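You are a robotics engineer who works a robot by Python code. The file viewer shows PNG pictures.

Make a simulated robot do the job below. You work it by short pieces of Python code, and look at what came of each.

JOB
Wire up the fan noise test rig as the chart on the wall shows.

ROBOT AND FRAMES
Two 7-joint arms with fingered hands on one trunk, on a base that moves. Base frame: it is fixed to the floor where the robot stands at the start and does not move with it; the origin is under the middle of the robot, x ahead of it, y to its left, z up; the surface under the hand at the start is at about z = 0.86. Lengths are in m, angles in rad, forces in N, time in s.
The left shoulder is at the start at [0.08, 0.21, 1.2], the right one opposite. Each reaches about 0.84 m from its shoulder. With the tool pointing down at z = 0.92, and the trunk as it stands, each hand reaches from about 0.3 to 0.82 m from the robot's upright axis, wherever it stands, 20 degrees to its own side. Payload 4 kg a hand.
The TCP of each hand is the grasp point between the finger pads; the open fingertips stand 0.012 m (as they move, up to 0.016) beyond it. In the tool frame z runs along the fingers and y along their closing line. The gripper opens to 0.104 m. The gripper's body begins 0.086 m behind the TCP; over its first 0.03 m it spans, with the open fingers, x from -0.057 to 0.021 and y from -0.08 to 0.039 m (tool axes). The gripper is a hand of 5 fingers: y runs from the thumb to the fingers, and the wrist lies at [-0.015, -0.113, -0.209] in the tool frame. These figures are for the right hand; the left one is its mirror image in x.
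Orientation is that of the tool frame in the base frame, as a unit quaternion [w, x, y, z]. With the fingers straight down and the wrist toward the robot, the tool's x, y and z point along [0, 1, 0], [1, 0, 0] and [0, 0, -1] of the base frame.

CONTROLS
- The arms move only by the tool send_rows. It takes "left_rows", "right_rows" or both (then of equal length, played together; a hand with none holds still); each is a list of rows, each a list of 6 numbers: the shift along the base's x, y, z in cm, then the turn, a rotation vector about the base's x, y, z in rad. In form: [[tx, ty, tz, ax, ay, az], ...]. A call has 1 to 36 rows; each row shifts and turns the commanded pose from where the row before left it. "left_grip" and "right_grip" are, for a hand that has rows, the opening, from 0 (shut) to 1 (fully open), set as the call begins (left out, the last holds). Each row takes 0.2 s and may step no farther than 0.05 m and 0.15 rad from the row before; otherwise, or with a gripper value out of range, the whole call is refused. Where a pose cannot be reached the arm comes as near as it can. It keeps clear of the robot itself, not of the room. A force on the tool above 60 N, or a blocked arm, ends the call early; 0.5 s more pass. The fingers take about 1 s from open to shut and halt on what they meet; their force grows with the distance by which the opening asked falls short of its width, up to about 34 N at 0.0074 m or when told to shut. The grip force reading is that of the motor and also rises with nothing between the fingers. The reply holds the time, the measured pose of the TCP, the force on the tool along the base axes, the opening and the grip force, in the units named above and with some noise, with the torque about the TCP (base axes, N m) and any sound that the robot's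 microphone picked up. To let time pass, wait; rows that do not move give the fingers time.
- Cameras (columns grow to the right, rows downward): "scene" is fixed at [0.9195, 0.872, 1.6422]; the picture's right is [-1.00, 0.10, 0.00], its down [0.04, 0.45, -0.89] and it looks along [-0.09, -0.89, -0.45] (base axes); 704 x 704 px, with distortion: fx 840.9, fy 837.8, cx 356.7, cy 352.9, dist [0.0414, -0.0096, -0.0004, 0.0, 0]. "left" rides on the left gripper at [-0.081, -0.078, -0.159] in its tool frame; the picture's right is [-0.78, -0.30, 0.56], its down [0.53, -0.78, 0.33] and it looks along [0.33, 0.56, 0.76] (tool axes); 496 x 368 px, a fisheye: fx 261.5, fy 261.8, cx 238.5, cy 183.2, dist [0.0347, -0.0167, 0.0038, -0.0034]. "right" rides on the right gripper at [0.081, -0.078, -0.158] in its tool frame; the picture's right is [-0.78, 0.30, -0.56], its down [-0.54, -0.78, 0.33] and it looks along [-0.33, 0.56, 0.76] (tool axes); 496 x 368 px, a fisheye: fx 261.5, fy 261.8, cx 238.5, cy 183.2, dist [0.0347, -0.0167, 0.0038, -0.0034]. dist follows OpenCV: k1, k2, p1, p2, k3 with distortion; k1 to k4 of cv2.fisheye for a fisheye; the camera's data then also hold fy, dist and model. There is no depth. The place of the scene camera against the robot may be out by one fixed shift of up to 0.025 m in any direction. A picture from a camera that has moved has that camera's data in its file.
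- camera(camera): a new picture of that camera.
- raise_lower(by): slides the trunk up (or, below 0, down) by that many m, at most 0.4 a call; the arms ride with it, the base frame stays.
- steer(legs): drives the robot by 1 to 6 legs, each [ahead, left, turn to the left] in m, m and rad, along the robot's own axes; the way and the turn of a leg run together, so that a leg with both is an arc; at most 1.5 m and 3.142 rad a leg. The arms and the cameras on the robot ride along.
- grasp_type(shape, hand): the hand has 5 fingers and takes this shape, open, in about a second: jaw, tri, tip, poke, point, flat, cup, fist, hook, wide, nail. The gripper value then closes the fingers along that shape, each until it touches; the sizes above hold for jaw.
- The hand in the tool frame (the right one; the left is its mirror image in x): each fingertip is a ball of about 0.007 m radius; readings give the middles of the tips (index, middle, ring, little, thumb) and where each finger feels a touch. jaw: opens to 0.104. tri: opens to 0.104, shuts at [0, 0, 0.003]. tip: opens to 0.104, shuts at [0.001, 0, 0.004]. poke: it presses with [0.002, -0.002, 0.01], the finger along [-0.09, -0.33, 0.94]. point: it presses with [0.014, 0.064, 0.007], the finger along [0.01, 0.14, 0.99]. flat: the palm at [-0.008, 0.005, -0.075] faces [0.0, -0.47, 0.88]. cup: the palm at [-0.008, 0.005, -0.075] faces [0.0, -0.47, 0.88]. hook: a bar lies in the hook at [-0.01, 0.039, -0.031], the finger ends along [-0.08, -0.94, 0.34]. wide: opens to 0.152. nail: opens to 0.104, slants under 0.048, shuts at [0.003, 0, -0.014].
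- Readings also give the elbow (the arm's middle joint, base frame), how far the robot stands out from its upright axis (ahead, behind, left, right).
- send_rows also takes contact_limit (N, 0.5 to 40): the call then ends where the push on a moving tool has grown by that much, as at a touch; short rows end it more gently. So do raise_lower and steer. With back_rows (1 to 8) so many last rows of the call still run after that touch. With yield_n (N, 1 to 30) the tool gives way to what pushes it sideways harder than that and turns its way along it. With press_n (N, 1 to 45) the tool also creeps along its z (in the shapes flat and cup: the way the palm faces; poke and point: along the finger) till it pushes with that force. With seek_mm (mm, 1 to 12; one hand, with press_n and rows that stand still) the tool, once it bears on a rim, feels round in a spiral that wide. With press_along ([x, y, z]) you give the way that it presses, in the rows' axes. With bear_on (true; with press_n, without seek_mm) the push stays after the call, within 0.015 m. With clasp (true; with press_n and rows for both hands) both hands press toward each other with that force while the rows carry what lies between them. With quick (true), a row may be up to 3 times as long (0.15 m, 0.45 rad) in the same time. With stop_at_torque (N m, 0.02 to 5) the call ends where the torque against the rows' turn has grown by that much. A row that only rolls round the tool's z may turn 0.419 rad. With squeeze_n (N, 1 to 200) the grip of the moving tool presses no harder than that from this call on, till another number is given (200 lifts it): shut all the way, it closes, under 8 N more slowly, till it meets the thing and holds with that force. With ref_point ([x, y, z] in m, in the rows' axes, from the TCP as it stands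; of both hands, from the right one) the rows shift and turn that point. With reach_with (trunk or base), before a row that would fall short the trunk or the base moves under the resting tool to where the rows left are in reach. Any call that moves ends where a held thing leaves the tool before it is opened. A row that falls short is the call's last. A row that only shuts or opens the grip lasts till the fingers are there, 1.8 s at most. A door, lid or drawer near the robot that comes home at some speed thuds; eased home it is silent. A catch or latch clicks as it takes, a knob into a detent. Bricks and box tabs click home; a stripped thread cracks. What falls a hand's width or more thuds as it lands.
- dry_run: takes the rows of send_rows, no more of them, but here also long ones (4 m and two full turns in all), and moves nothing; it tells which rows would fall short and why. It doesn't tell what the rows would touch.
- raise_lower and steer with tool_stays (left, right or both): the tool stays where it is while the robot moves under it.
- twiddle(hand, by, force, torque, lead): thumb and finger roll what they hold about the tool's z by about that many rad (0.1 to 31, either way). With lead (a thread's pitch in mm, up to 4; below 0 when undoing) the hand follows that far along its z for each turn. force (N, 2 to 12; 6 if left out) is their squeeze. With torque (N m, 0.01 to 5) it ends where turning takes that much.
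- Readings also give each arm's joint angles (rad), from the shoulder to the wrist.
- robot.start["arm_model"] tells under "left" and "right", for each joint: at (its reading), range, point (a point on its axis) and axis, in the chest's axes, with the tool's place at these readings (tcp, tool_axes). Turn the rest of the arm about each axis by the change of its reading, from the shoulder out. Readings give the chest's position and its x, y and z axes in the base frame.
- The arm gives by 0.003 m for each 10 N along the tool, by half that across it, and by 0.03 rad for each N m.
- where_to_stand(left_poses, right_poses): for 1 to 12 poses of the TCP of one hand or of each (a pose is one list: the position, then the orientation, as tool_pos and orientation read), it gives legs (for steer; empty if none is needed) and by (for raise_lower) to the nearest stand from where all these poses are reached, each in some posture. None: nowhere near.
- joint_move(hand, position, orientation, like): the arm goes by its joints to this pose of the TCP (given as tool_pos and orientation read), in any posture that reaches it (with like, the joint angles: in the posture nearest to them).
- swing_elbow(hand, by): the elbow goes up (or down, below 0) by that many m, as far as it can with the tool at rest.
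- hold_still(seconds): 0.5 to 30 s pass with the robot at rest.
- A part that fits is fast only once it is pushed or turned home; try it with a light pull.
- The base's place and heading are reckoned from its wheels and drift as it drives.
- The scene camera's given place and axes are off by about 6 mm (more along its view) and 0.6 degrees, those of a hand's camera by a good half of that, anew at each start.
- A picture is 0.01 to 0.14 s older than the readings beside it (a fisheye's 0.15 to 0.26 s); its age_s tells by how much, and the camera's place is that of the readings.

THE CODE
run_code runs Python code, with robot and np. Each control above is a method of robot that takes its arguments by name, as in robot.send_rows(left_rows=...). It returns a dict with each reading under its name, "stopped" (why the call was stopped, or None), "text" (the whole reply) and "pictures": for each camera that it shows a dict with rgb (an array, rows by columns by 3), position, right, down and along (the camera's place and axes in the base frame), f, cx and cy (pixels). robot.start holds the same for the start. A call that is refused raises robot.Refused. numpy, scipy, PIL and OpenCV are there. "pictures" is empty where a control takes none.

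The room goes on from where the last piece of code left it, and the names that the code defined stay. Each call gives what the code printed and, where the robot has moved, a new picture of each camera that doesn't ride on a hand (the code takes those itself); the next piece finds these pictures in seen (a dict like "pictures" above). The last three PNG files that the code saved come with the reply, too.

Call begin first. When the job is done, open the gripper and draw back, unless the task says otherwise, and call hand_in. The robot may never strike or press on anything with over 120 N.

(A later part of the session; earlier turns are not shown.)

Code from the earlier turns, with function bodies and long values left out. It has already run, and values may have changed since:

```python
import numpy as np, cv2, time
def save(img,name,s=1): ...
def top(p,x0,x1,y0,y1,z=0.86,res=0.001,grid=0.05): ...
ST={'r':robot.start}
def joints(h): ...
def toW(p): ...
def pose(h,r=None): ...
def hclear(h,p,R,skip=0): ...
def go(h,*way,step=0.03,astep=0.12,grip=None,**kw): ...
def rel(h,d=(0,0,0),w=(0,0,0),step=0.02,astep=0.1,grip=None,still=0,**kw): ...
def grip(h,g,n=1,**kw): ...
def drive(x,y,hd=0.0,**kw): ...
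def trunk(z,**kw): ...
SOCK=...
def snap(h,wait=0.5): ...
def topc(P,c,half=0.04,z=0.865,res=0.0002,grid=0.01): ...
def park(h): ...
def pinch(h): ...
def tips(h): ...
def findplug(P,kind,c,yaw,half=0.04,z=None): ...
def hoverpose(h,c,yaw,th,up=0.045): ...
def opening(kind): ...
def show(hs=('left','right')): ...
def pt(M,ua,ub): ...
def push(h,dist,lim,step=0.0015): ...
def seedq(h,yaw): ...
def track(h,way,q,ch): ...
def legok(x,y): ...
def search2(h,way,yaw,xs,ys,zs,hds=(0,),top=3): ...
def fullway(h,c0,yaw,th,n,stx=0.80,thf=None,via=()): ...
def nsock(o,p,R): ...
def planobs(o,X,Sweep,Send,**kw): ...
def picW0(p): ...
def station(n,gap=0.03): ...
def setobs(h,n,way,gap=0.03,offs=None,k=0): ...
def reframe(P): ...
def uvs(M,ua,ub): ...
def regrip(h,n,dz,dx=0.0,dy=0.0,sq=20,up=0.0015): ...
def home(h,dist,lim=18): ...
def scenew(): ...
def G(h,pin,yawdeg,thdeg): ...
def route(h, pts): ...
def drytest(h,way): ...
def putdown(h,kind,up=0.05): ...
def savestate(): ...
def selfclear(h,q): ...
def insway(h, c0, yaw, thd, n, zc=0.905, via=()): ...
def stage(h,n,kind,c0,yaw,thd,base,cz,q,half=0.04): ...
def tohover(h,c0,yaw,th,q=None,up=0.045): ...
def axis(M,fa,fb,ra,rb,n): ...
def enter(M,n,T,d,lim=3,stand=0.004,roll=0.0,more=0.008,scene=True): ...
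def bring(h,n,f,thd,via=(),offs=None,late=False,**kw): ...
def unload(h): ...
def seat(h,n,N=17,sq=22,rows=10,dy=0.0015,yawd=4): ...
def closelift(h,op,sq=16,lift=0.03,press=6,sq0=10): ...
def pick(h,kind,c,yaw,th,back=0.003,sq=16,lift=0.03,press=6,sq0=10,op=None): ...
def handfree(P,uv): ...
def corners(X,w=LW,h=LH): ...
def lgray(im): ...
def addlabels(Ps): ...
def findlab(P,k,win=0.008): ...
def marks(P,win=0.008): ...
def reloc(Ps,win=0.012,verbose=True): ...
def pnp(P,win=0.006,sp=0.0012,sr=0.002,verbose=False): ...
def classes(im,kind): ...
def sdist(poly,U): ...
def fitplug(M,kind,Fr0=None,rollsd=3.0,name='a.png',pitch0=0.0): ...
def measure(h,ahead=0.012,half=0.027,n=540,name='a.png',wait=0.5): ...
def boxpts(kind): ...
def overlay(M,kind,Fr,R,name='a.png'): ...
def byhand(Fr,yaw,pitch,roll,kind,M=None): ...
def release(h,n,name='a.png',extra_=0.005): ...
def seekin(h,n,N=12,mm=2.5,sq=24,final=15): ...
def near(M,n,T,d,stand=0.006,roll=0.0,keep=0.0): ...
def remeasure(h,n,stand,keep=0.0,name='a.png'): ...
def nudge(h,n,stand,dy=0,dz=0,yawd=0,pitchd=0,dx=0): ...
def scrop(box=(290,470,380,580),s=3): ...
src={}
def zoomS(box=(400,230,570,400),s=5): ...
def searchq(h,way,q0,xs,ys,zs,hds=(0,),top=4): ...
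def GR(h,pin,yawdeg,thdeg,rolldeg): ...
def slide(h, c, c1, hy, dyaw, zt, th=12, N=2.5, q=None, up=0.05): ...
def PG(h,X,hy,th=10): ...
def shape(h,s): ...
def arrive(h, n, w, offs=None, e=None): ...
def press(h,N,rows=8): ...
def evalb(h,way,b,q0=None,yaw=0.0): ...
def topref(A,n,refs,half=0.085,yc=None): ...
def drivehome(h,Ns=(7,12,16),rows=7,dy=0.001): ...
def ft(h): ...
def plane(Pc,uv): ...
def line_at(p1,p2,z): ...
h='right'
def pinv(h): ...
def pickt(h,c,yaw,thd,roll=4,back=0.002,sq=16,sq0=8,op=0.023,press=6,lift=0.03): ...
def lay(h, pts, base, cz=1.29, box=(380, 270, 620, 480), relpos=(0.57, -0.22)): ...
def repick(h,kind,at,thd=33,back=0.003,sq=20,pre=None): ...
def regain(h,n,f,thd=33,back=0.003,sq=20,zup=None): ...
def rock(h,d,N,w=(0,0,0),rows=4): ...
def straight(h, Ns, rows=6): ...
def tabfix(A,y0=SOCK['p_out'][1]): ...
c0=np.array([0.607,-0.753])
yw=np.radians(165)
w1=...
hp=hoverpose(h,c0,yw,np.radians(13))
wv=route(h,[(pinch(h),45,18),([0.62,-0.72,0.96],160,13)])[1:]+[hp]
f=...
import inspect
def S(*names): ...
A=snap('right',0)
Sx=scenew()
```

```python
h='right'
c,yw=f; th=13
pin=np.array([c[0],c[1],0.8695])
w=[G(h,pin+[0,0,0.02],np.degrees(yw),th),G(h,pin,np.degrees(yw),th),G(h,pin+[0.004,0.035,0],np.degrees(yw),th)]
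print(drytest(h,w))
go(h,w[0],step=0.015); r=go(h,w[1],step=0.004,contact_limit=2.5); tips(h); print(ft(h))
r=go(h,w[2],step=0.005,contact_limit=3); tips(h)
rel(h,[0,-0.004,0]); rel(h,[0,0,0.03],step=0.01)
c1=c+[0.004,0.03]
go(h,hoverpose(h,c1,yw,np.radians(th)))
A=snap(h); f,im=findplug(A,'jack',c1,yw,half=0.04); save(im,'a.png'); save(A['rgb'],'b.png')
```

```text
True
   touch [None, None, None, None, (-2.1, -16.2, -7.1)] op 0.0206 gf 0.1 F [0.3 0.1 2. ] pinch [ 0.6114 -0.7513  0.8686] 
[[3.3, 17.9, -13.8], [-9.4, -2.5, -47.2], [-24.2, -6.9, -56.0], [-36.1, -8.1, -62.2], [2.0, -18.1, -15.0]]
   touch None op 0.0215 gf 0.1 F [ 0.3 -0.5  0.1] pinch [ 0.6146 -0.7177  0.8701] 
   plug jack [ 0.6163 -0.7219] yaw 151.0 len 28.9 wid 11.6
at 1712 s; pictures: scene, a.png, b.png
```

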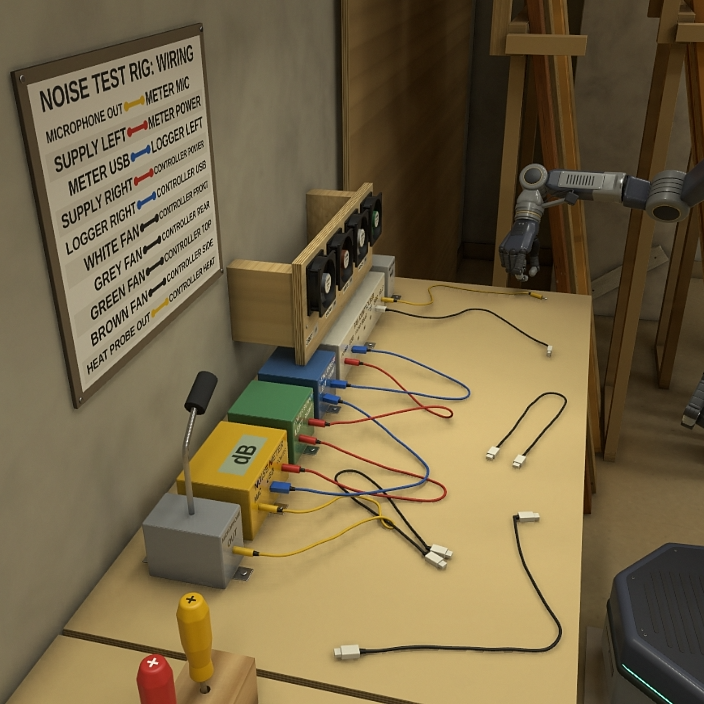

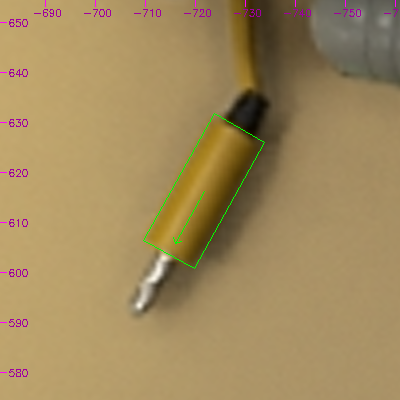

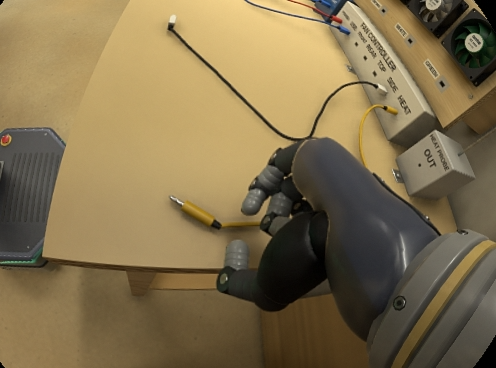

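```python
c,yw=f; yw=np.radians(152.5); c=c+np.array([-0.0,0.0003])
pts=[([c[0],c[1],0.895],152.5,13),([0.615,-0.68,0.895],105,13),([0.66,-0.645,0.895],50,13),([0.72,-0.635,0.895],10,13),([0.79,-0.635,0.895],0,13)]
w=route(h,pts); print(drytest(h,w))
search2(h,w,yw,[0.11,0.16,0.2,0.25],[-0.5,-0.45,-0.4,-0.35,-0.3],[1.2,1.27],hds=(0,0.1))
evalb(h,w,(0.1113,-0.4481,1.2677,0.1074),q0=joints(h))
```

```text
True
  plan right 0.37 (0.11, -0.3, 1.2, 0.0) [ 0.95  1.25 -1.25  0.58  1.8  -1.62 -1.43] [ 0.31  1.16 -1.    0.66  0.2  -1.52  1.9 ] m 0.37 q2 0.89 c 0.126
  plan right 0.35 (0.11, -0.35, 1.27, 0.0) [ 0.93  1.1  -1.28  0.66  1.73 -1.48 -1.4 ] [ 0.11  1.06 -0.78  0.47 -0.01 -1.4   1.98] m 0.43 q2 0.59 c 0.134
  plan right 0.34 (0.11, -0.3, 1.27, 0.0) [ 0.86  1.17 -1.22  0.38  1.75 -1.56 -1.59] [ 0.21  1.06 -0.81  0.48  0.01 -1.35  1.91] m 0.34 q2 0.63 c 0.134
   (0.1113, -0.4481, 1.2677, 0.1074) e 0.0000 m 0.32 c 0.123 q2 0.29 [ 1.08  0.84 -1.06  1.09  1.39 -1.52 -1.12] [ 0.04  0.98 -0.58  0.57 -0.2  -1.55  2.05] True
at 1712 s; pictures: scene
```

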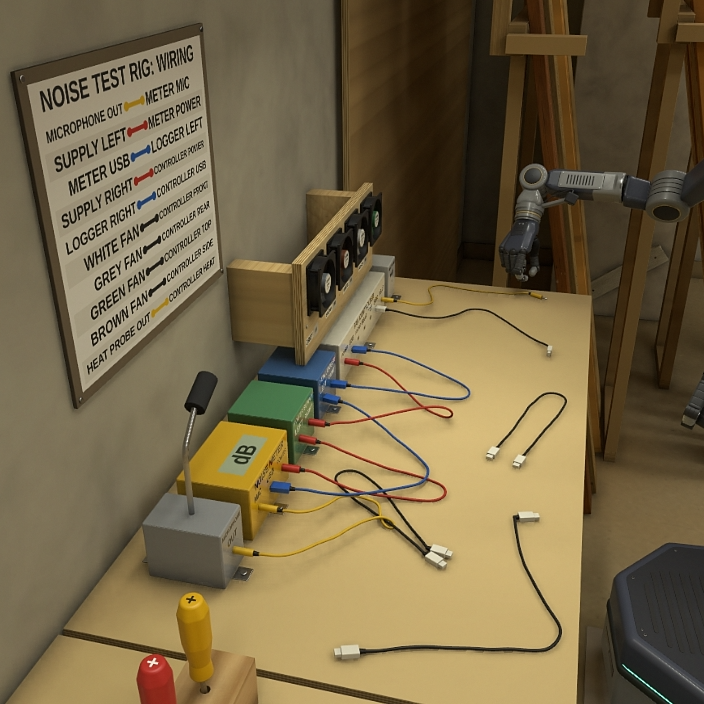

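```python
ok=pick(h,'jack',c,yw,np.radians(13),sq=15,back=0.002); print(ok)
if ok:
    pts=[([c[0],c[1],0.89],152.5,13),([0.618,-0.69,0.89],110,13),([0.655,-0.665,0.89],60,13),([0.71,-0.655,0.89],20,13)]
    w=route(h,pts); r=go(h,*w[1:],step=0.012,astep=0.08); tips(h)
A=snap(h); save(A['rgb'],'b.png'); save(top(scenew(),0.45,1.0,-0.85,-0.2,res=0.001),'a.png')
```

```text
[stopped in row 5 (right hand): contact]
   touch [(0.4, 7.4, -10.0), None, None, None, (1.2, -6.8, -10.3)] op 0.0065 gf 7.8 F [-0.2 -0.6  5.4] pinch [ 0.6187 -0.7199  0.8686] 
   touch [(2.7, 2.3, -11.8), None, None, None, (3.8, -6.0, -13.3)] op 0.0036 gf 7.0 F [-0.4 -0.3 -0.2] pinch [ 0.6182 -0.7223  0.8968] 
True
   touch [(3.1, 3.3, -11.3), None, None, None, (2.8, -6.4, -12.9)] op 0.0036 gf 6.4 F [ 0.1 -0.6  0.4] pinch [ 0.7097 -0.6558  0.8895]
at 1726 s; pictures: scene, b.png, a.png
```

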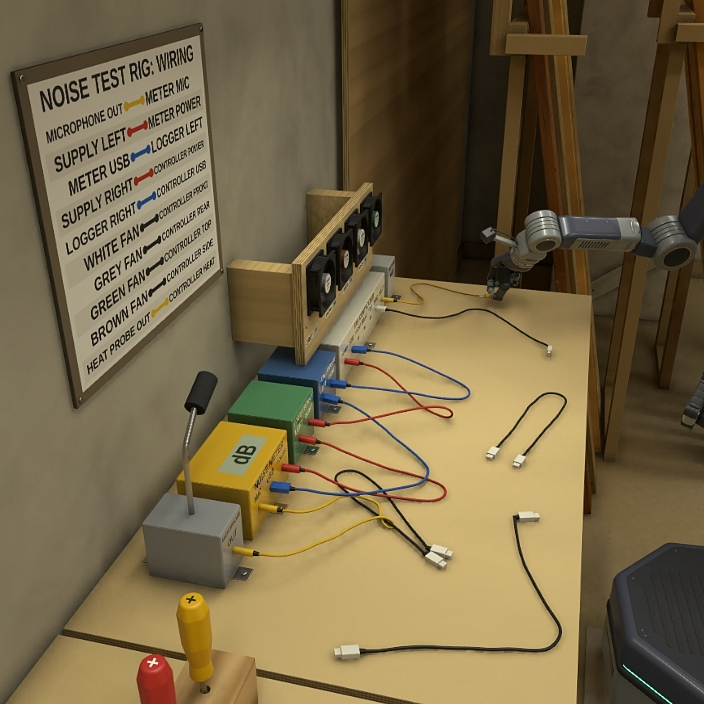

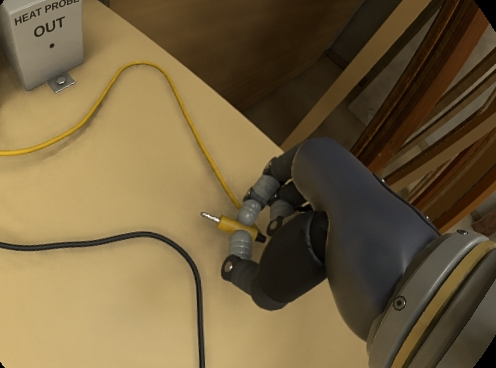

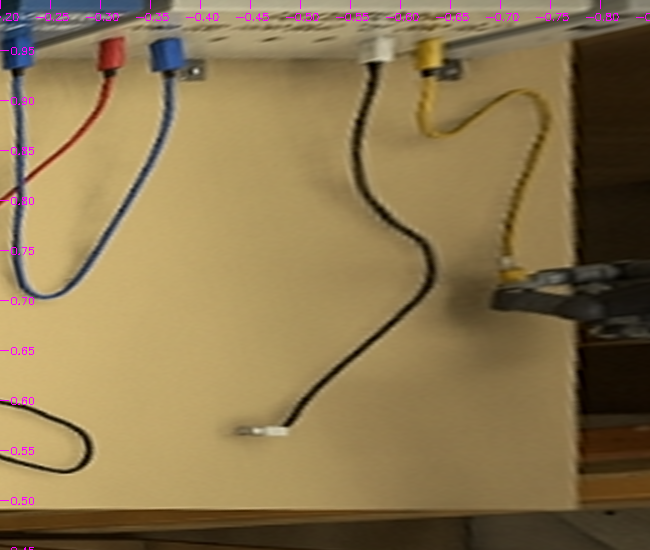

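```python
n='p_out'; st=station(n); print(st)
go(h,G(h,[0.76,-0.652,0.893],0,13),step=0.012,astep=0.08)
w=[pose(h),GR(h,st-[0.03,0,0],0,15,20),GR(h,st,0,15,36),GR(h,SOCK[n]-[0.02,0,0],0,15,36)]
evalb(h,w,(0.27,-0.34,1.27,0.0),q0=joints(h))
print([round(hclear(h,*x,skip=7),3) for x in w])
r=drive(0.27,-0.34,0.0,tool_stays='right'); show(); tips(h)
A=snap(h); save(A['rgb'],'b.png')
```

```text
[ 0.88   -0.6437  0.9033]
   (0.27, -0.34, 1.27, 0.0) e 0.0000 m 0.33 c 0.077 q2 0.50 [ 0.49  0.36 -0.66  1.54 -0.46 -1.71  1.71] [ 0.34  0.9  -0.3   0.77  0.23 -1.44  1.6 ] True
[np.float64(0.083), np.float64(0.052), np.float64(0.056), np.float64(0.02)]
t 1733.9 base [ 0.2722 -0.3442  0.0044] cz 1.2669
  left [0.5958 0.1897 1.0578] z [ 0.33 -0.02 -0.94] F [0.  0.2 0.2] op 0.0214 q [ 1.55  0.44 -0.48  2.1   0.44 -1.62  0.28]
  right [ 0.7588 -0.6523  0.8769] z [ 0.22 -0.   -0.98] F [1.1 0.2 0.6] op 0.0036 q [ 0.6   0.4  -0.83  1.53 -0.38 -1.74  1.76]
   touch [(3.5, 3.4, -12.7), None, None, None, (3.5, -6.1, -12.8)] op 0.0036 gf 6.5 F [1.1 0.2 0.6] pinch [ 0.7586 -0.6502  0.8916]
at 1734 s; pictures: scene, b.png
```

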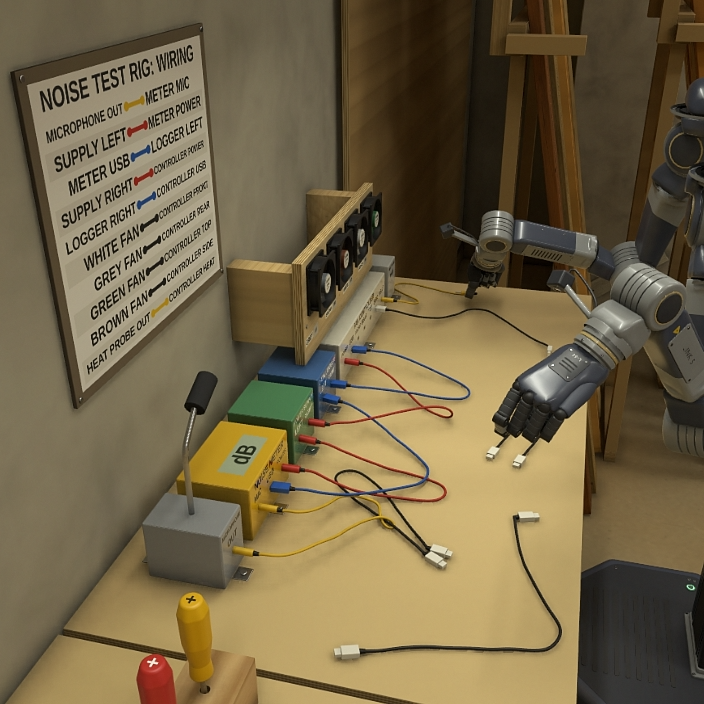

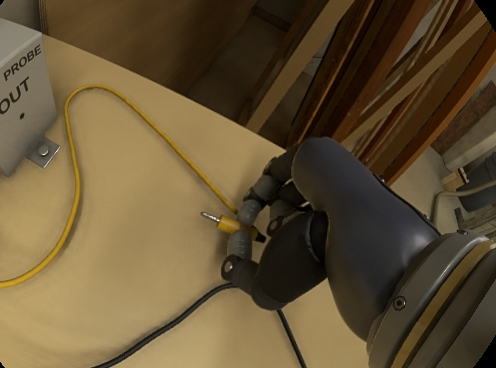

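```python
w=[GR(h,[0.81,-0.648,0.903],0,15,18),GR(h,st-[0.025,0,0],0,15,36),GR(h,st,0,15,36)]
e=GR(h,SOCK[n]-[0.02,0,0],0,15,36)
print(drytest(h,w+[e]))
setobs(h,n,w+[e])
B=snap('left'); reloc([B],win=0.015)
go(h,*w[:-1],step=0.012,astep=0.08); tips(h)
A=snap(h); save(np.hstack([A['rgb'],snap('left',0)['rgb']]),'b.png')
```

```text
True
  obs 7 4.18 [ 0.8606 -0.5203  1.0666] [ 0.59 -0.54  0.6 ] [-0.35  0.53 -0.25  1.07  1.79 -0.5   1.94] (-0.08, 0.3, 0.09) (227, 50) socks 2
   refused left [-0.35  0.53 -0.25  1.07  1.79 -0.5   1.94] it found no way there; nothing moved
   obs failed it found no way there; nothing moved
reloc n=3 [ 1.9 -0.4  0.1  1.6] med px 0.21
   touch [(2.3, 2.9, -11.7), None, None, None, (2.5, -6.0, -12.2)] op 0.0037 gf 6.5 F [-0.1  0.3 -0.2] pinch [ 0.8542 -0.647   0.9038]
at 1746 s; pictures: scene, b.png
```

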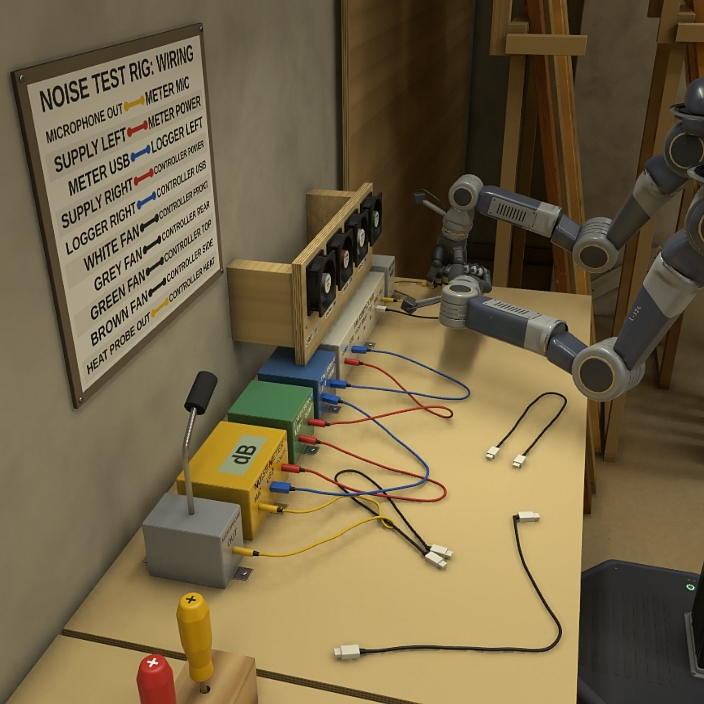

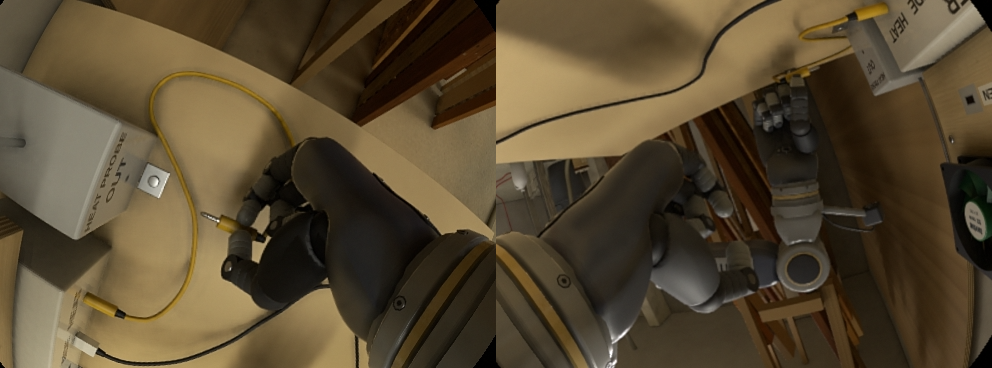

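```python
go(h,w[-1],step=0.01); M=measure(h,wait=0.8); dy=tabfix(M['A']); print(dy); save(M['A']['rgb'],'b.png')
```

```text
touch [(1.0, 3.1, -11.1), None, None, None, (2.1, -5.7, -12.0)] op 0.0037 gf 7.0 F [-0.1 -0.1 -0. ] pinch [ 0.879  -0.6432  0.9039] 
   marks seen 0 4 c [ 0.891  -0.6432  0.9009]
   tab y -0.6408 width 22.7  contrast 160
0.0029000000000000137
at 1748 s; pictures: scene, a.png, b.png
```

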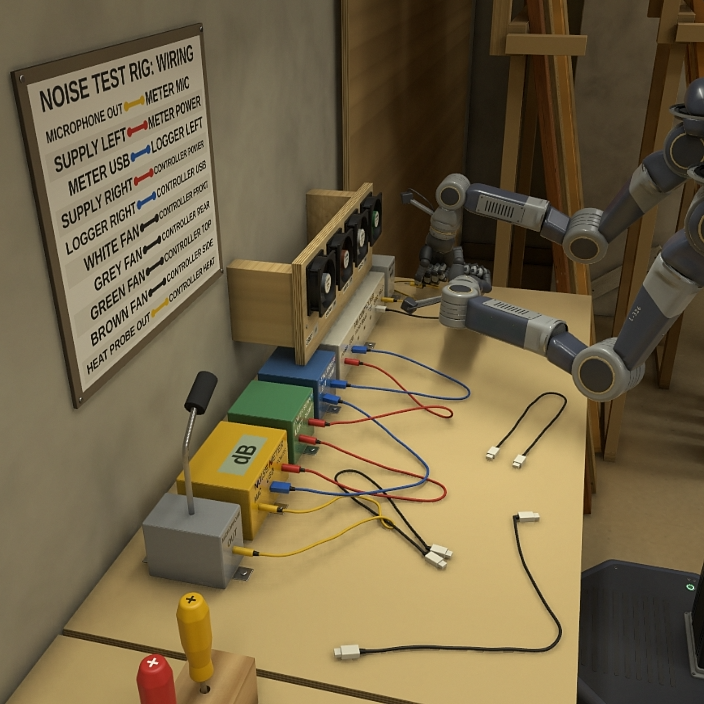

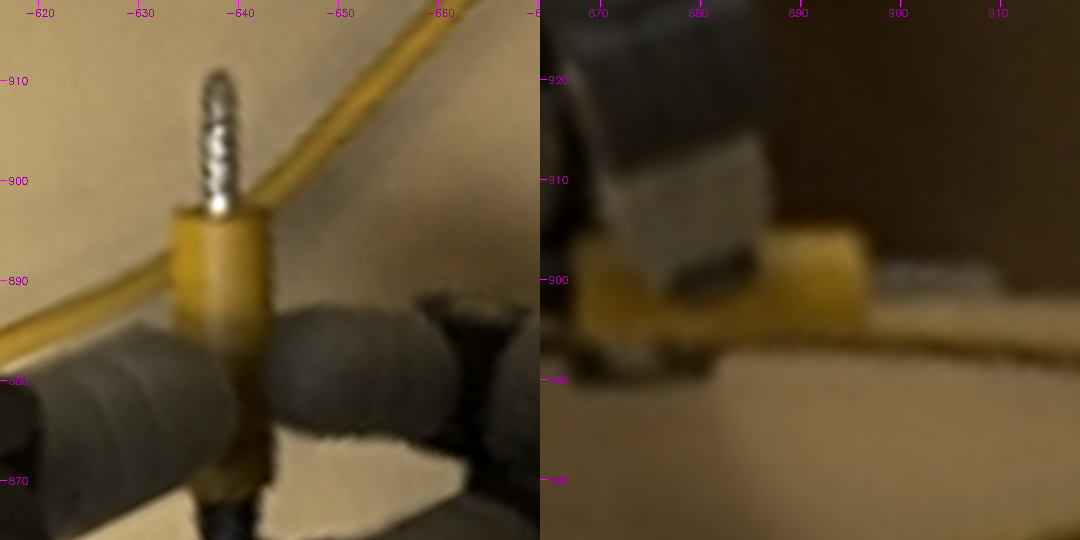

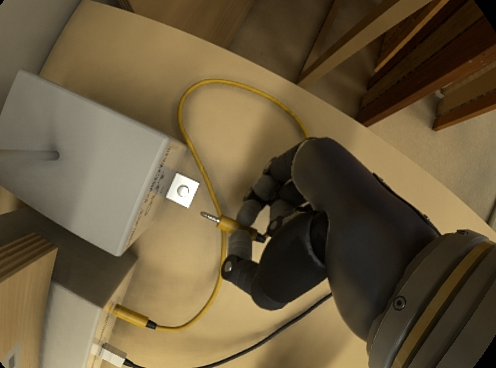

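```python
Fr=pt(M,(222,210),(868,280)); 
Fr=Fr-[0,dy,0]
T,d,roll=byhand(Fr,1.0,0.8,0,'jack')
M2=near(M,n,T,d,stand=0.005); dy2=tabfix(M2['A']); print(dy2)
```

```text
pt [ 0.8964 -0.6386  0.9012] [array([0.9, 0.2]), array([ 0.5, -0.2])]
   pitch 0.8 yaw 1.0 new tilt 14.8 clear 0.018
   observer aside 0.00 gap 0.108
   arrival error [ 0.3  0.8 -1.2]
   touch [(2.5, 2.8, -10.8), None, None, None, (2.5, -6.2, -12.0)] op 0.0037 gf 6.8 F [-0.   0.3  0.1] pinch [ 0.9034 -0.6445  0.902 ] 
   marks 0 4
   tab y -0.6412 width 22.6  contrast 156
0.0025500000000000522
at 1750 s; pictures: scene, a.png
```

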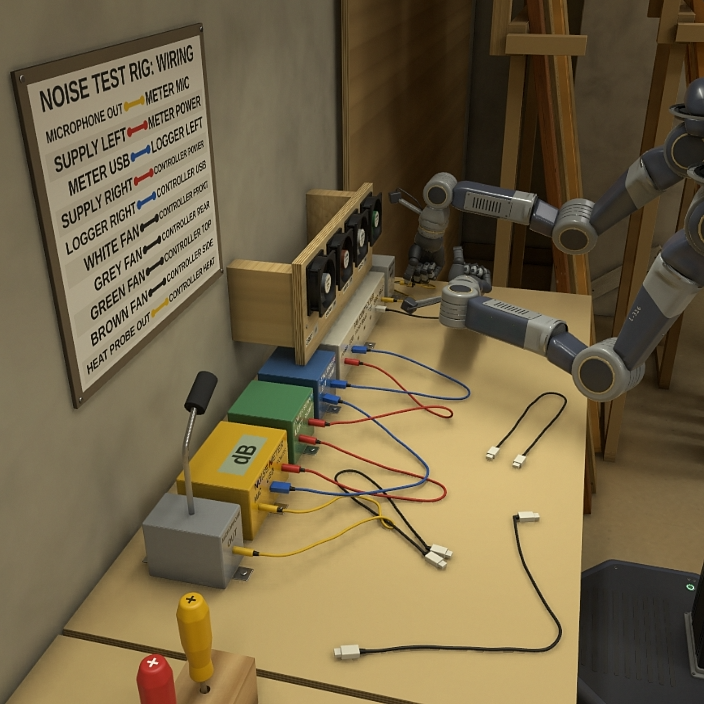

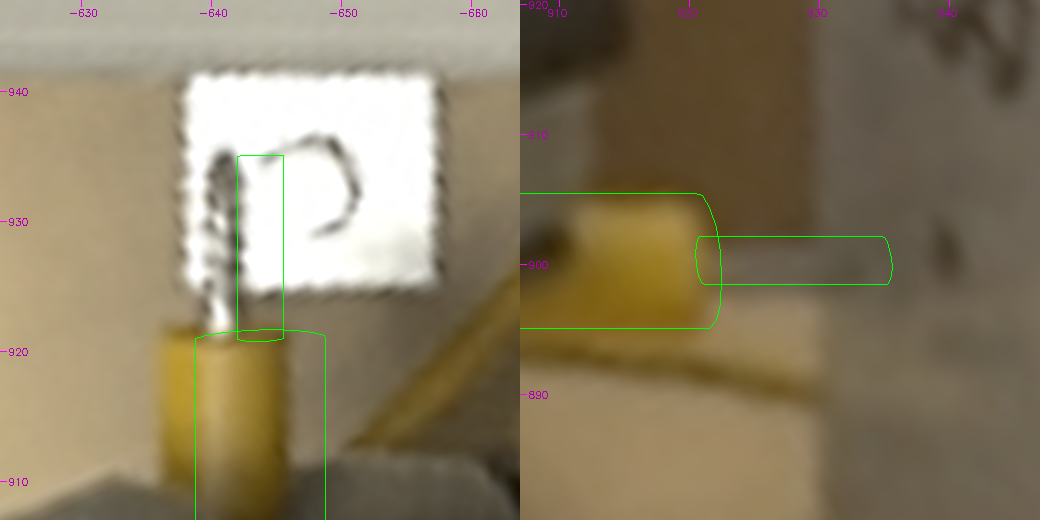

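```python
rel(h,[0,0,0.0007],still=2); m,r=push(h,0.013,2.5,step=0.0008); M2=remeasure(h,n,0.005-m)
```

```text
[stopped in row 17 (right hand): contact]
   moved [ 9.1 -1.9 -0.2]
   touch [(6.5, 3.2, -11.4), None, None, None, (3.7, -5.9, -10.2)] op 0.0031 gf 9.6 F [-2.6 -0.8 -1.3] pinch [ 0.9124 -0.6456  0.9031] 
   touch [(5.9, 3.5, -9.8), None, None, None, (4.2, -5.8, -11.8)] op 0.0022 gf 7.9 F [-1.9 -0.7 -0.5] pinch [ 0.9139 -0.6436  0.9046] 
   marks 0 3
at 1755 s; pictures: scene, a.png
```

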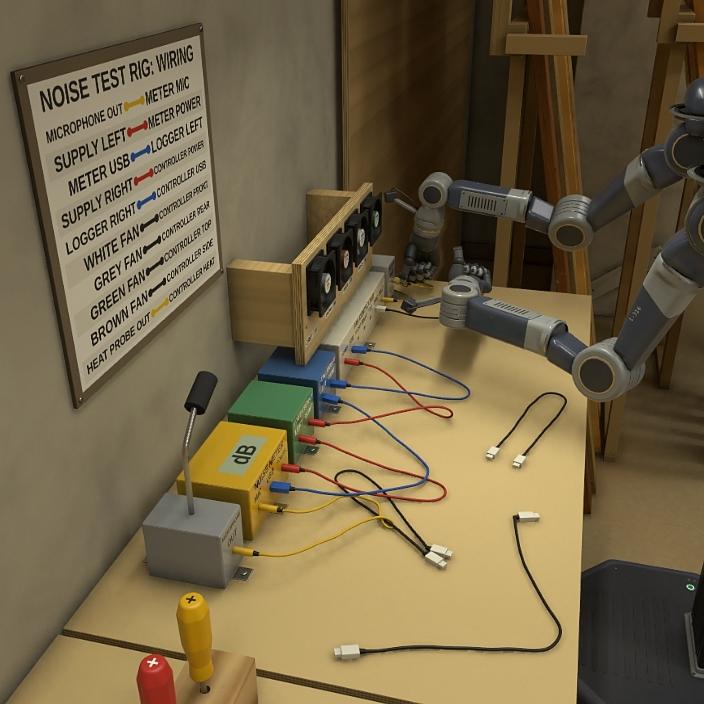

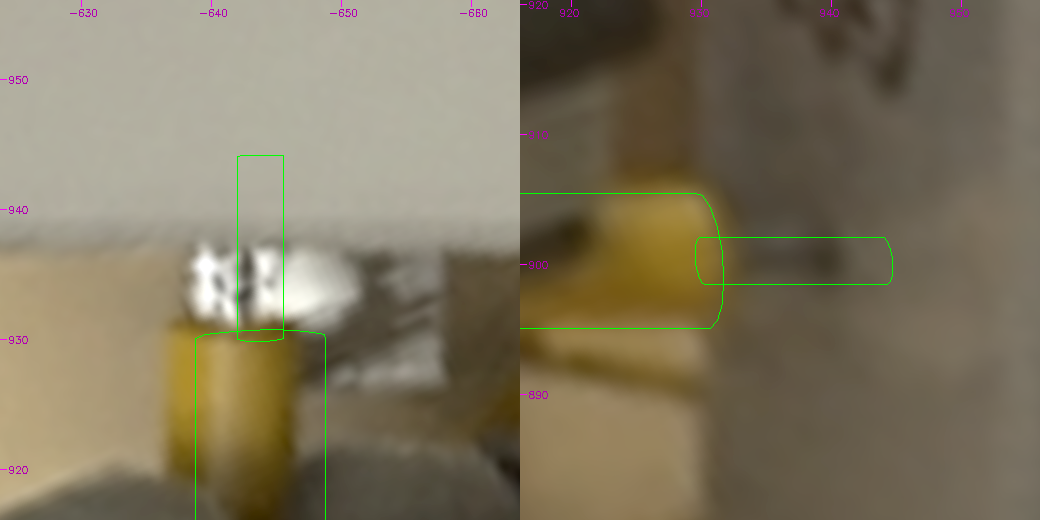

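```python
press(h,5.5,rows=5); unload(h); tips(h)
grip(h,(0.010+0.008)/0.104,n=1); 
M2=remeasure(h,n,-0.007)
```

```text
N 5.5 moved [ 2.5  0.1 -2.2]
   touch [(1.0, 1.6, -9.4), None, None, None, (3.9, -6.0, -10.9)] op 0.0028 gf 15.4 F [-2.9  0.3  0.4] pinch [ 0.9163 -0.6435  0.9024] 
   touch [(2.0, 2.0, -10.8), None, None, None, (2.8, -6.1, -11.7)] op 0.0029 gf 6.9 F [-1.2  0.2 -0.1] pinch [ 0.9145 -0.6442  0.9045] 
   touch None op 0.0181 gf 0.0 F [-0.3  0.2 -0.1] pinch [ 0.9156 -0.6429  0.904 ] 
   marks 0 3
at 1759 s; pictures: scene, a.png
```

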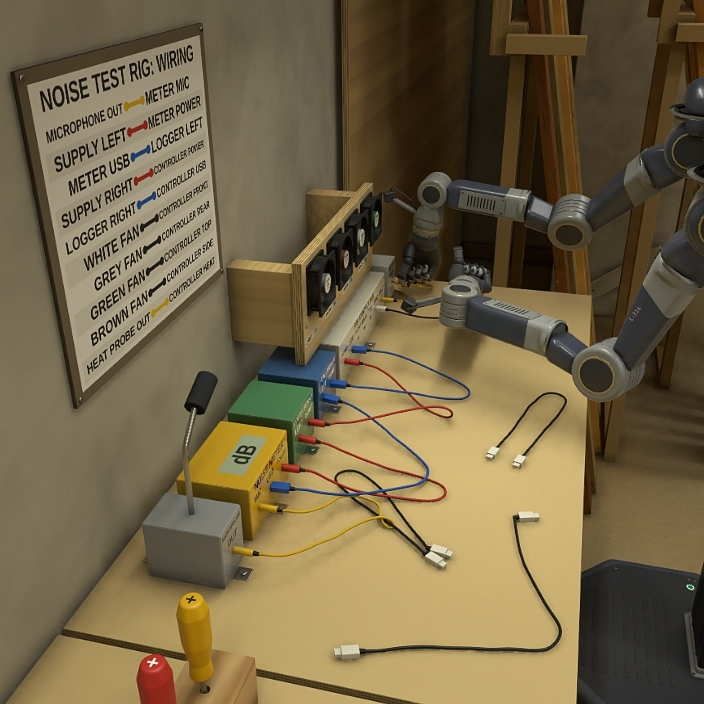

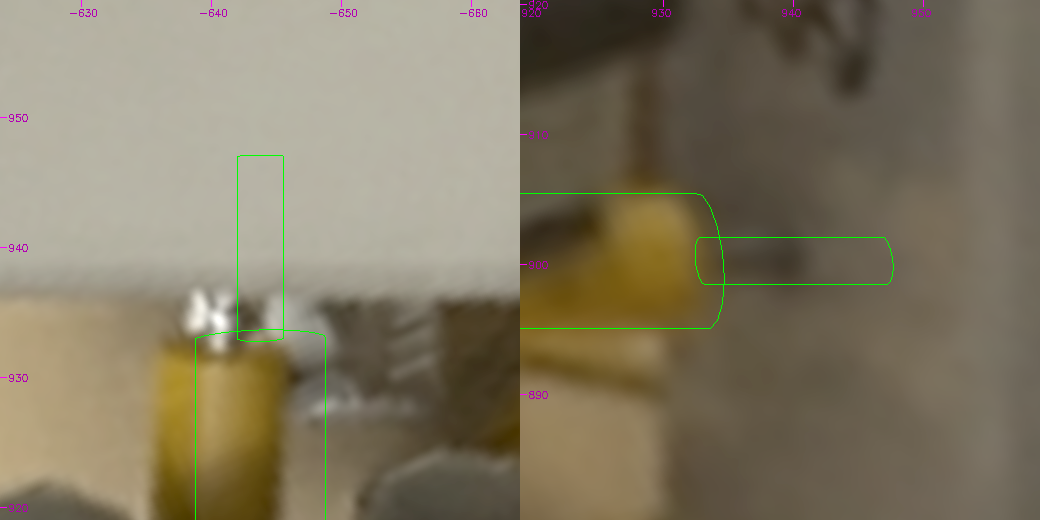

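```python
rel(h,[-0.004,0,0.024],step=0.008); rel(h,[-0.09,0,0.04],step=0.03)
A=snap(h); save(A['rgb'],'b.png')
rel('left',[-0.06,0.03,0.08]); park('left'); show()
save(top(scenew(),0.45,1.0,-0.85,0.5,res=0.0012),'a.png')
```

```text
t 1768.1 base [ 0.2744 -0.3447  0.006 ] cz 1.2664
  left [0.5969 0.1935 1.0573] z [ 0.33 -0.02 -0.94] F [0.1 0.7 0.6] op 0.0214 q [ 1.57  0.43 -0.5   2.09  0.45 -1.6   0.27]
  right [ 0.8231 -0.6368  0.9553] z [ 0.25  0.56 -0.79] F [ 0.1 -0.7 -0.2] op 0.0181 q [ 0.57  0.72 -0.47  1.39  0.31 -1.84  1.69]
at 1768 s; pictures: scene, b.png, a.png
```

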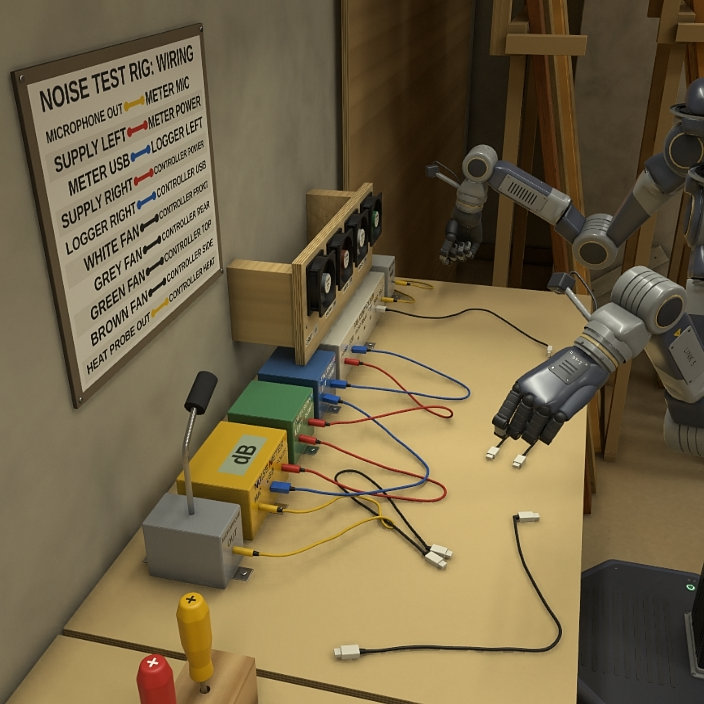

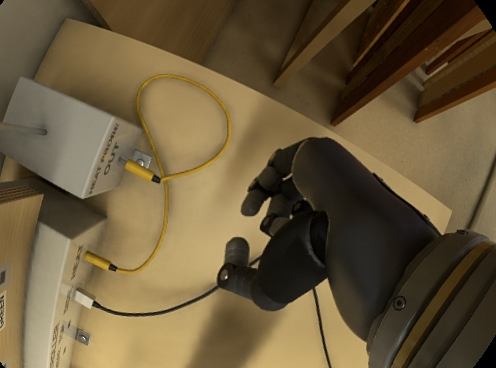

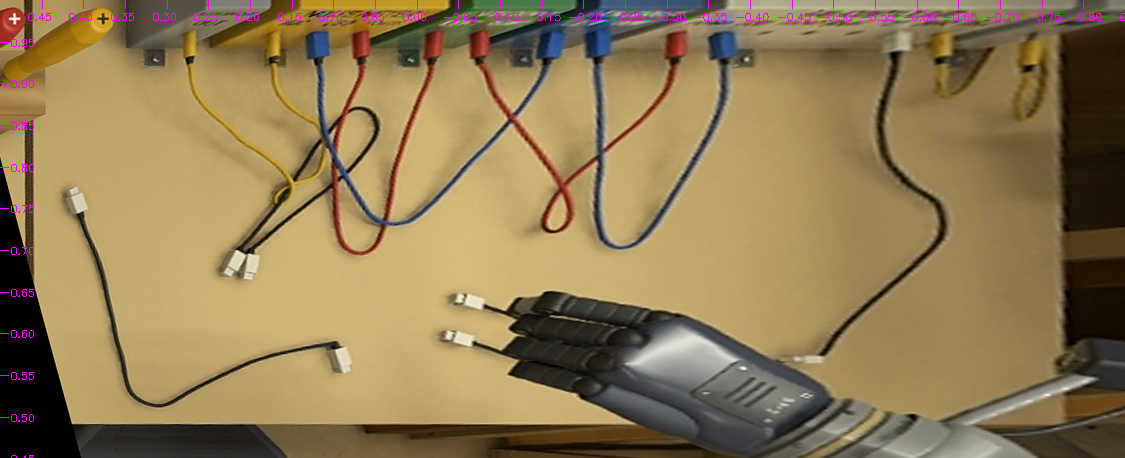

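```python
n='c_top'; h='right'
pts=[([0.638,-0.052,0.868],75,33),([0.638,-0.052,0.897],75,33),([0.625,-0.10,0.99],65,46),([0.61,-0.22,1.08],35,56),([0.61,-0.36,1.08],0,56),([0.62,-0.49,1.08],-15,54),([0.70,-0.46,1.02],0,46),([0.77,-0.445,0.96],0,38)]
w=route(h,pts)
o=search2(h,w,np.radians(75),[0.02,0.07,0.12,0.17],[-0.2,-0.15,-0.1,-0.05,0.0],[1.22,1.27,1.32],hds=(0,),top=5)
```

```text
plan right 0.37 (0.02, 0.0, 1.22, 0.0) [ 0.51  0.74 -1.19  1.3   0.43 -0.8   1.16] [ 0.36  1.1  -0.47  0.56 -0.28 -1.01  1.87] m 0.52 q2 0.62 c 0.135
  plan right 0.37 (0.02, -0.05, 1.22, 0.0) [ 0.35  0.75 -1.16  1.25  0.34 -0.82  1.29] [ 0.26  1.05 -0.38  0.64 -0.39 -1.1   1.91] m 0.44 q2 0.61 c 0.134
  plan right 0.37 (0.02, -0.1, 1.22, 0.0) [ 0.18  0.79 -1.12  1.17  0.27 -0.84  1.42] [ 0.14  1.02 -0.26  0.68 -0.51 -1.16  1.94] m 0.37 q2 0.62 c 0.135
  plan right 0.33 (0.02, -0.2, 1.27, 0.0) [-0.23  0.86 -1.02  0.76  0.13 -0.69  1.66] [-0.12  1.01 -0.07  0.53 -0.77 -1.14  2.16] m 0.36 q2 0.55 c 0.140
  plan right 0.31 (0.02, -0.15, 1.22, 0.0) [ 0.01  0.84 -1.08  1.06  0.22 -0.84  1.52] [ 0.    1.01 -0.13  0.68 -0.64 -1.2   1.98] m 0.31 q2 0.63 c 0.136
at 1768 s; pictures: none, as the robot has not moved
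```

```python
go(h,G(h,[0.72,-0.60,1.08],0,30),step=0.04)
evalb(h,w,(0.04,-0.03,1.23,0.0),yaw=np.radians(75))
drive(0.04,-0.34); drive(0.04,-0.03); trunk(1.23)
c0=np.array([0.638,-0.052]); tohover(h,c0,np.radians(75),np.radians(33),o[0][2]); show()
A=snap(h); reloc([A],win=0.02); f,im=findplug(A,'fan',c0,np.radians(75),half=0.04); save(im,'a.png'); save(A['rgb'],'b.png')
```

```text
(0.04, -0.03, 1.23, 0.0) e 0.0000 m 0.48 c 0.133 q2 0.53 [ 0.46  0.68 -1.2   1.34  0.31 -0.82  1.26] [ 0.34  0.98 -0.43  0.76 -0.34 -1.11  1.88] True
t 1781.4 base [ 0.0435 -0.0387 -0.002 ] cz 1.2286
  left [0.37   0.4973 1.0214] z [ 0.33 -0.02 -0.95] F [ 1.1  0.2 -0.4] op 0.0214 q [ 1.58  0.45 -0.48  2.08  0.48 -1.61  0.26]
  right [ 0.6193 -0.0725  0.8903] z [ 0.14  0.53 -0.84] F [ 0.  -0.4  0.7] op 0.0181 q [ 0.56  0.61 -1.16  1.54  0.31 -0.98  1.17]
reloc n=15 [-9.   5.7 -1.3 -4.8] med px 0.17
   plug fan [ 0.6379 -0.0515] yaw 73.0 len 30.0 wid 15.0
at 1782 s; pictures: scene, a.png, b.png
```

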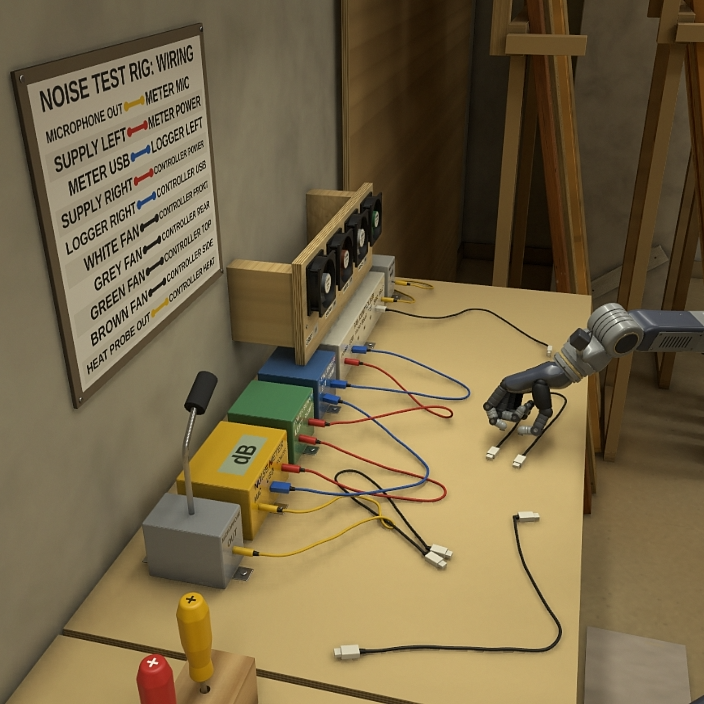

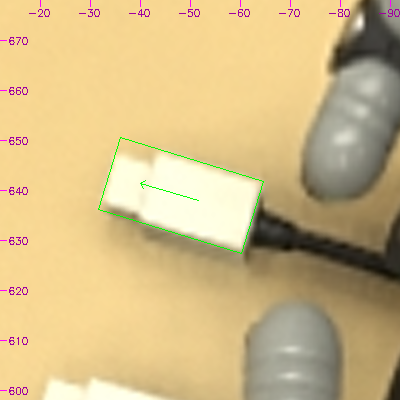

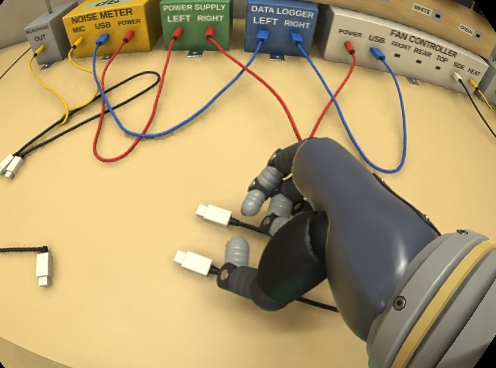

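```python
ok=pick(h,'fan',f[0],f[1],np.radians(33),sq=20,back=0.003); print(ok)
if ok:
    w=route(h,pts[2:5]); go(h,*w,step=0.015); tips(h)
    save(zoomS((380,230,620,500),4),'a.png')
```

```text
[stopped in row 3 (right hand): contact]
   odd touch height 0.8741166100074045
   touch [None, None, None, None, (-4.8, -41.3, -12.8)] op 0.0236 gf 0.0 F [-0.1  1.1  1.1] pinch [ 0.6355 -0.053   0.8741] 
False
at 1785 s; pictures: scene
```

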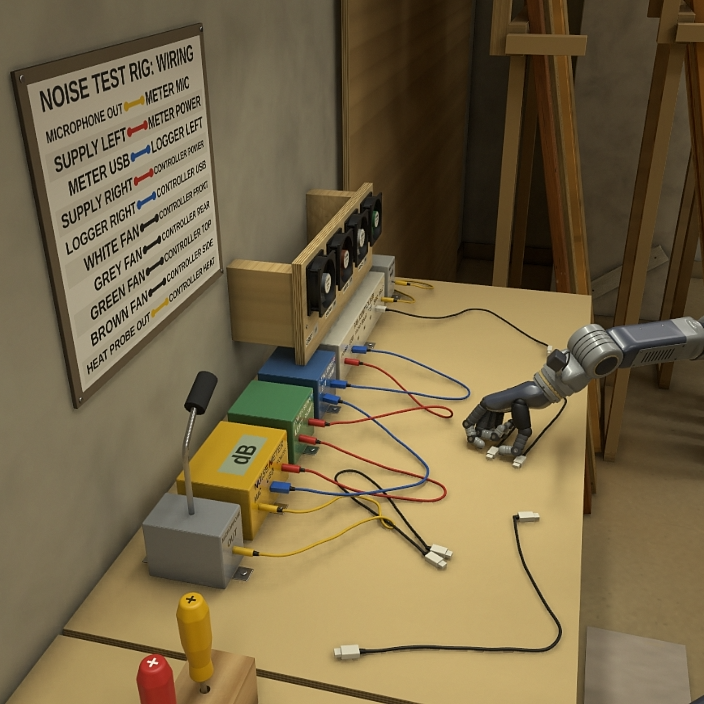

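```python
rel(h,[0,0,0.06],step=0.015); shape(h,'poke')
mid=np.array([0.6155,-0.045]); e=np.array([np.sin(np.radians(73)),-np.cos(np.radians(73))])
hy=60
w=[PG(h,[*mid,0.92],hy),PG(h,[*mid,0.885],hy),PG(h,[*mid,0.869],hy),PG(h,[*(mid+e*0.030),0.869],hy)]
print(drytest(h,w))
go(h,*w[:2],step=0.02); r=go(h,w[2],step=0.004,contact_limit=2.5); tips(h)
r=go(h,w[3],step=0.005,contact_limit=3); tips(h)
rel(h,[*(-e*0.004),0]); rel(h,[0,0,0.05],step=0.015); shape(h,'nail'); grip(h,opening('fan'))
c0=np.array([0.638,-0.052])+e*0.02
go(h,hoverpose(h,c0,np.radians(73),np.radians(33))); A=snap(h); f,im=findplug(A,'fan',c0,np.radians(75),half=0.04); save(im,'a.png'); save(A['rgb'],'b.png')
```

```text
True
   touch None op 0.0 gf 0.0 F [ 0.6 -0.7  0.1] pinch [ 0.6115 -0.0471  0.8862] 
   touch None op 0.0 gf 0.0 F [-0.2  0.1 -0.5] pinch [ 0.6411 -0.0552  0.8856] 
   plug fan [ 0.6586 -0.0604] yaw 60.5 len 30.4 wid 15.3
at 1800 s; pictures: scene, a.png, b.png
```

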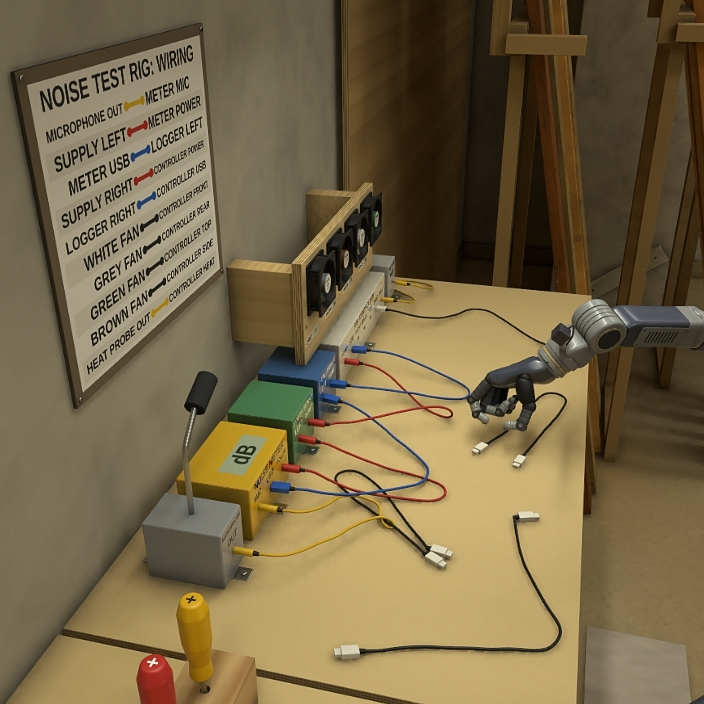

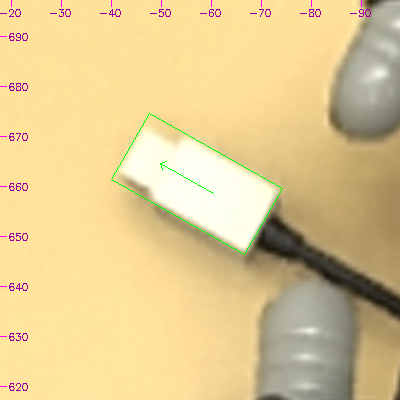

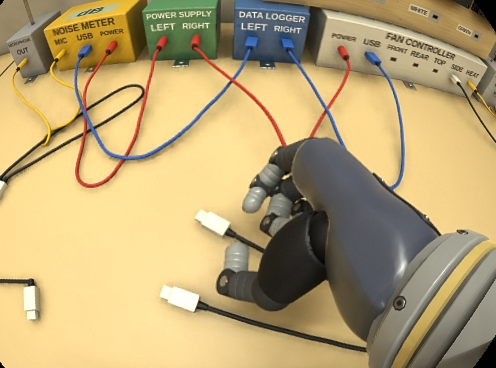

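```python
ok=pick(h,'fan',f[0],f[1],np.radians(33),sq=20,back=0.003); print(ok)
pts=[([0.645,-0.10,0.99],55,46),([0.62,-0.22,1.08],30,56),([0.61,-0.36,1.08],0,56),([0.62,-0.49,1.08],-15,54),([0.70,-0.46,1.02],0,46),([0.77,-0.445,0.96],0,38)]
if ok:
    w=route(h,pts[:3]); go(h,*w,step=0.015); tips(h)
    save(zoomS((380,230,620,500),4),'a.png')
```

```text
[stopped in row 7 (right hand): contact]
   touch [(-0.5, 10.6, -9.7), None, (-35.4, 25.1, -28.8), None, (1.1, -11.5, -12.6)] op 0.0109 gf 9.3 F [-0.5 -0.5  6. ] pinch [ 0.6589 -0.062   0.8682] 
   touch [(1.6, 5.8, -9.7), None, None, None, (1.0, -8.0, -11.9)] op 0.0081 gf 8.6 F [ 0.5 -0.5 -0.3] pinch [ 0.6571 -0.0634  0.8959] 
True
   touch [(0.5, 5.7, -10.3), None, None, None, (1.4, -8.6, -13.2)] op 0.0082 gf 9.4 F [-0.4  0.2 -1.2] pinch [ 0.6098 -0.3605  1.0788]
at 1813 s; pictures: scene, a.png
```

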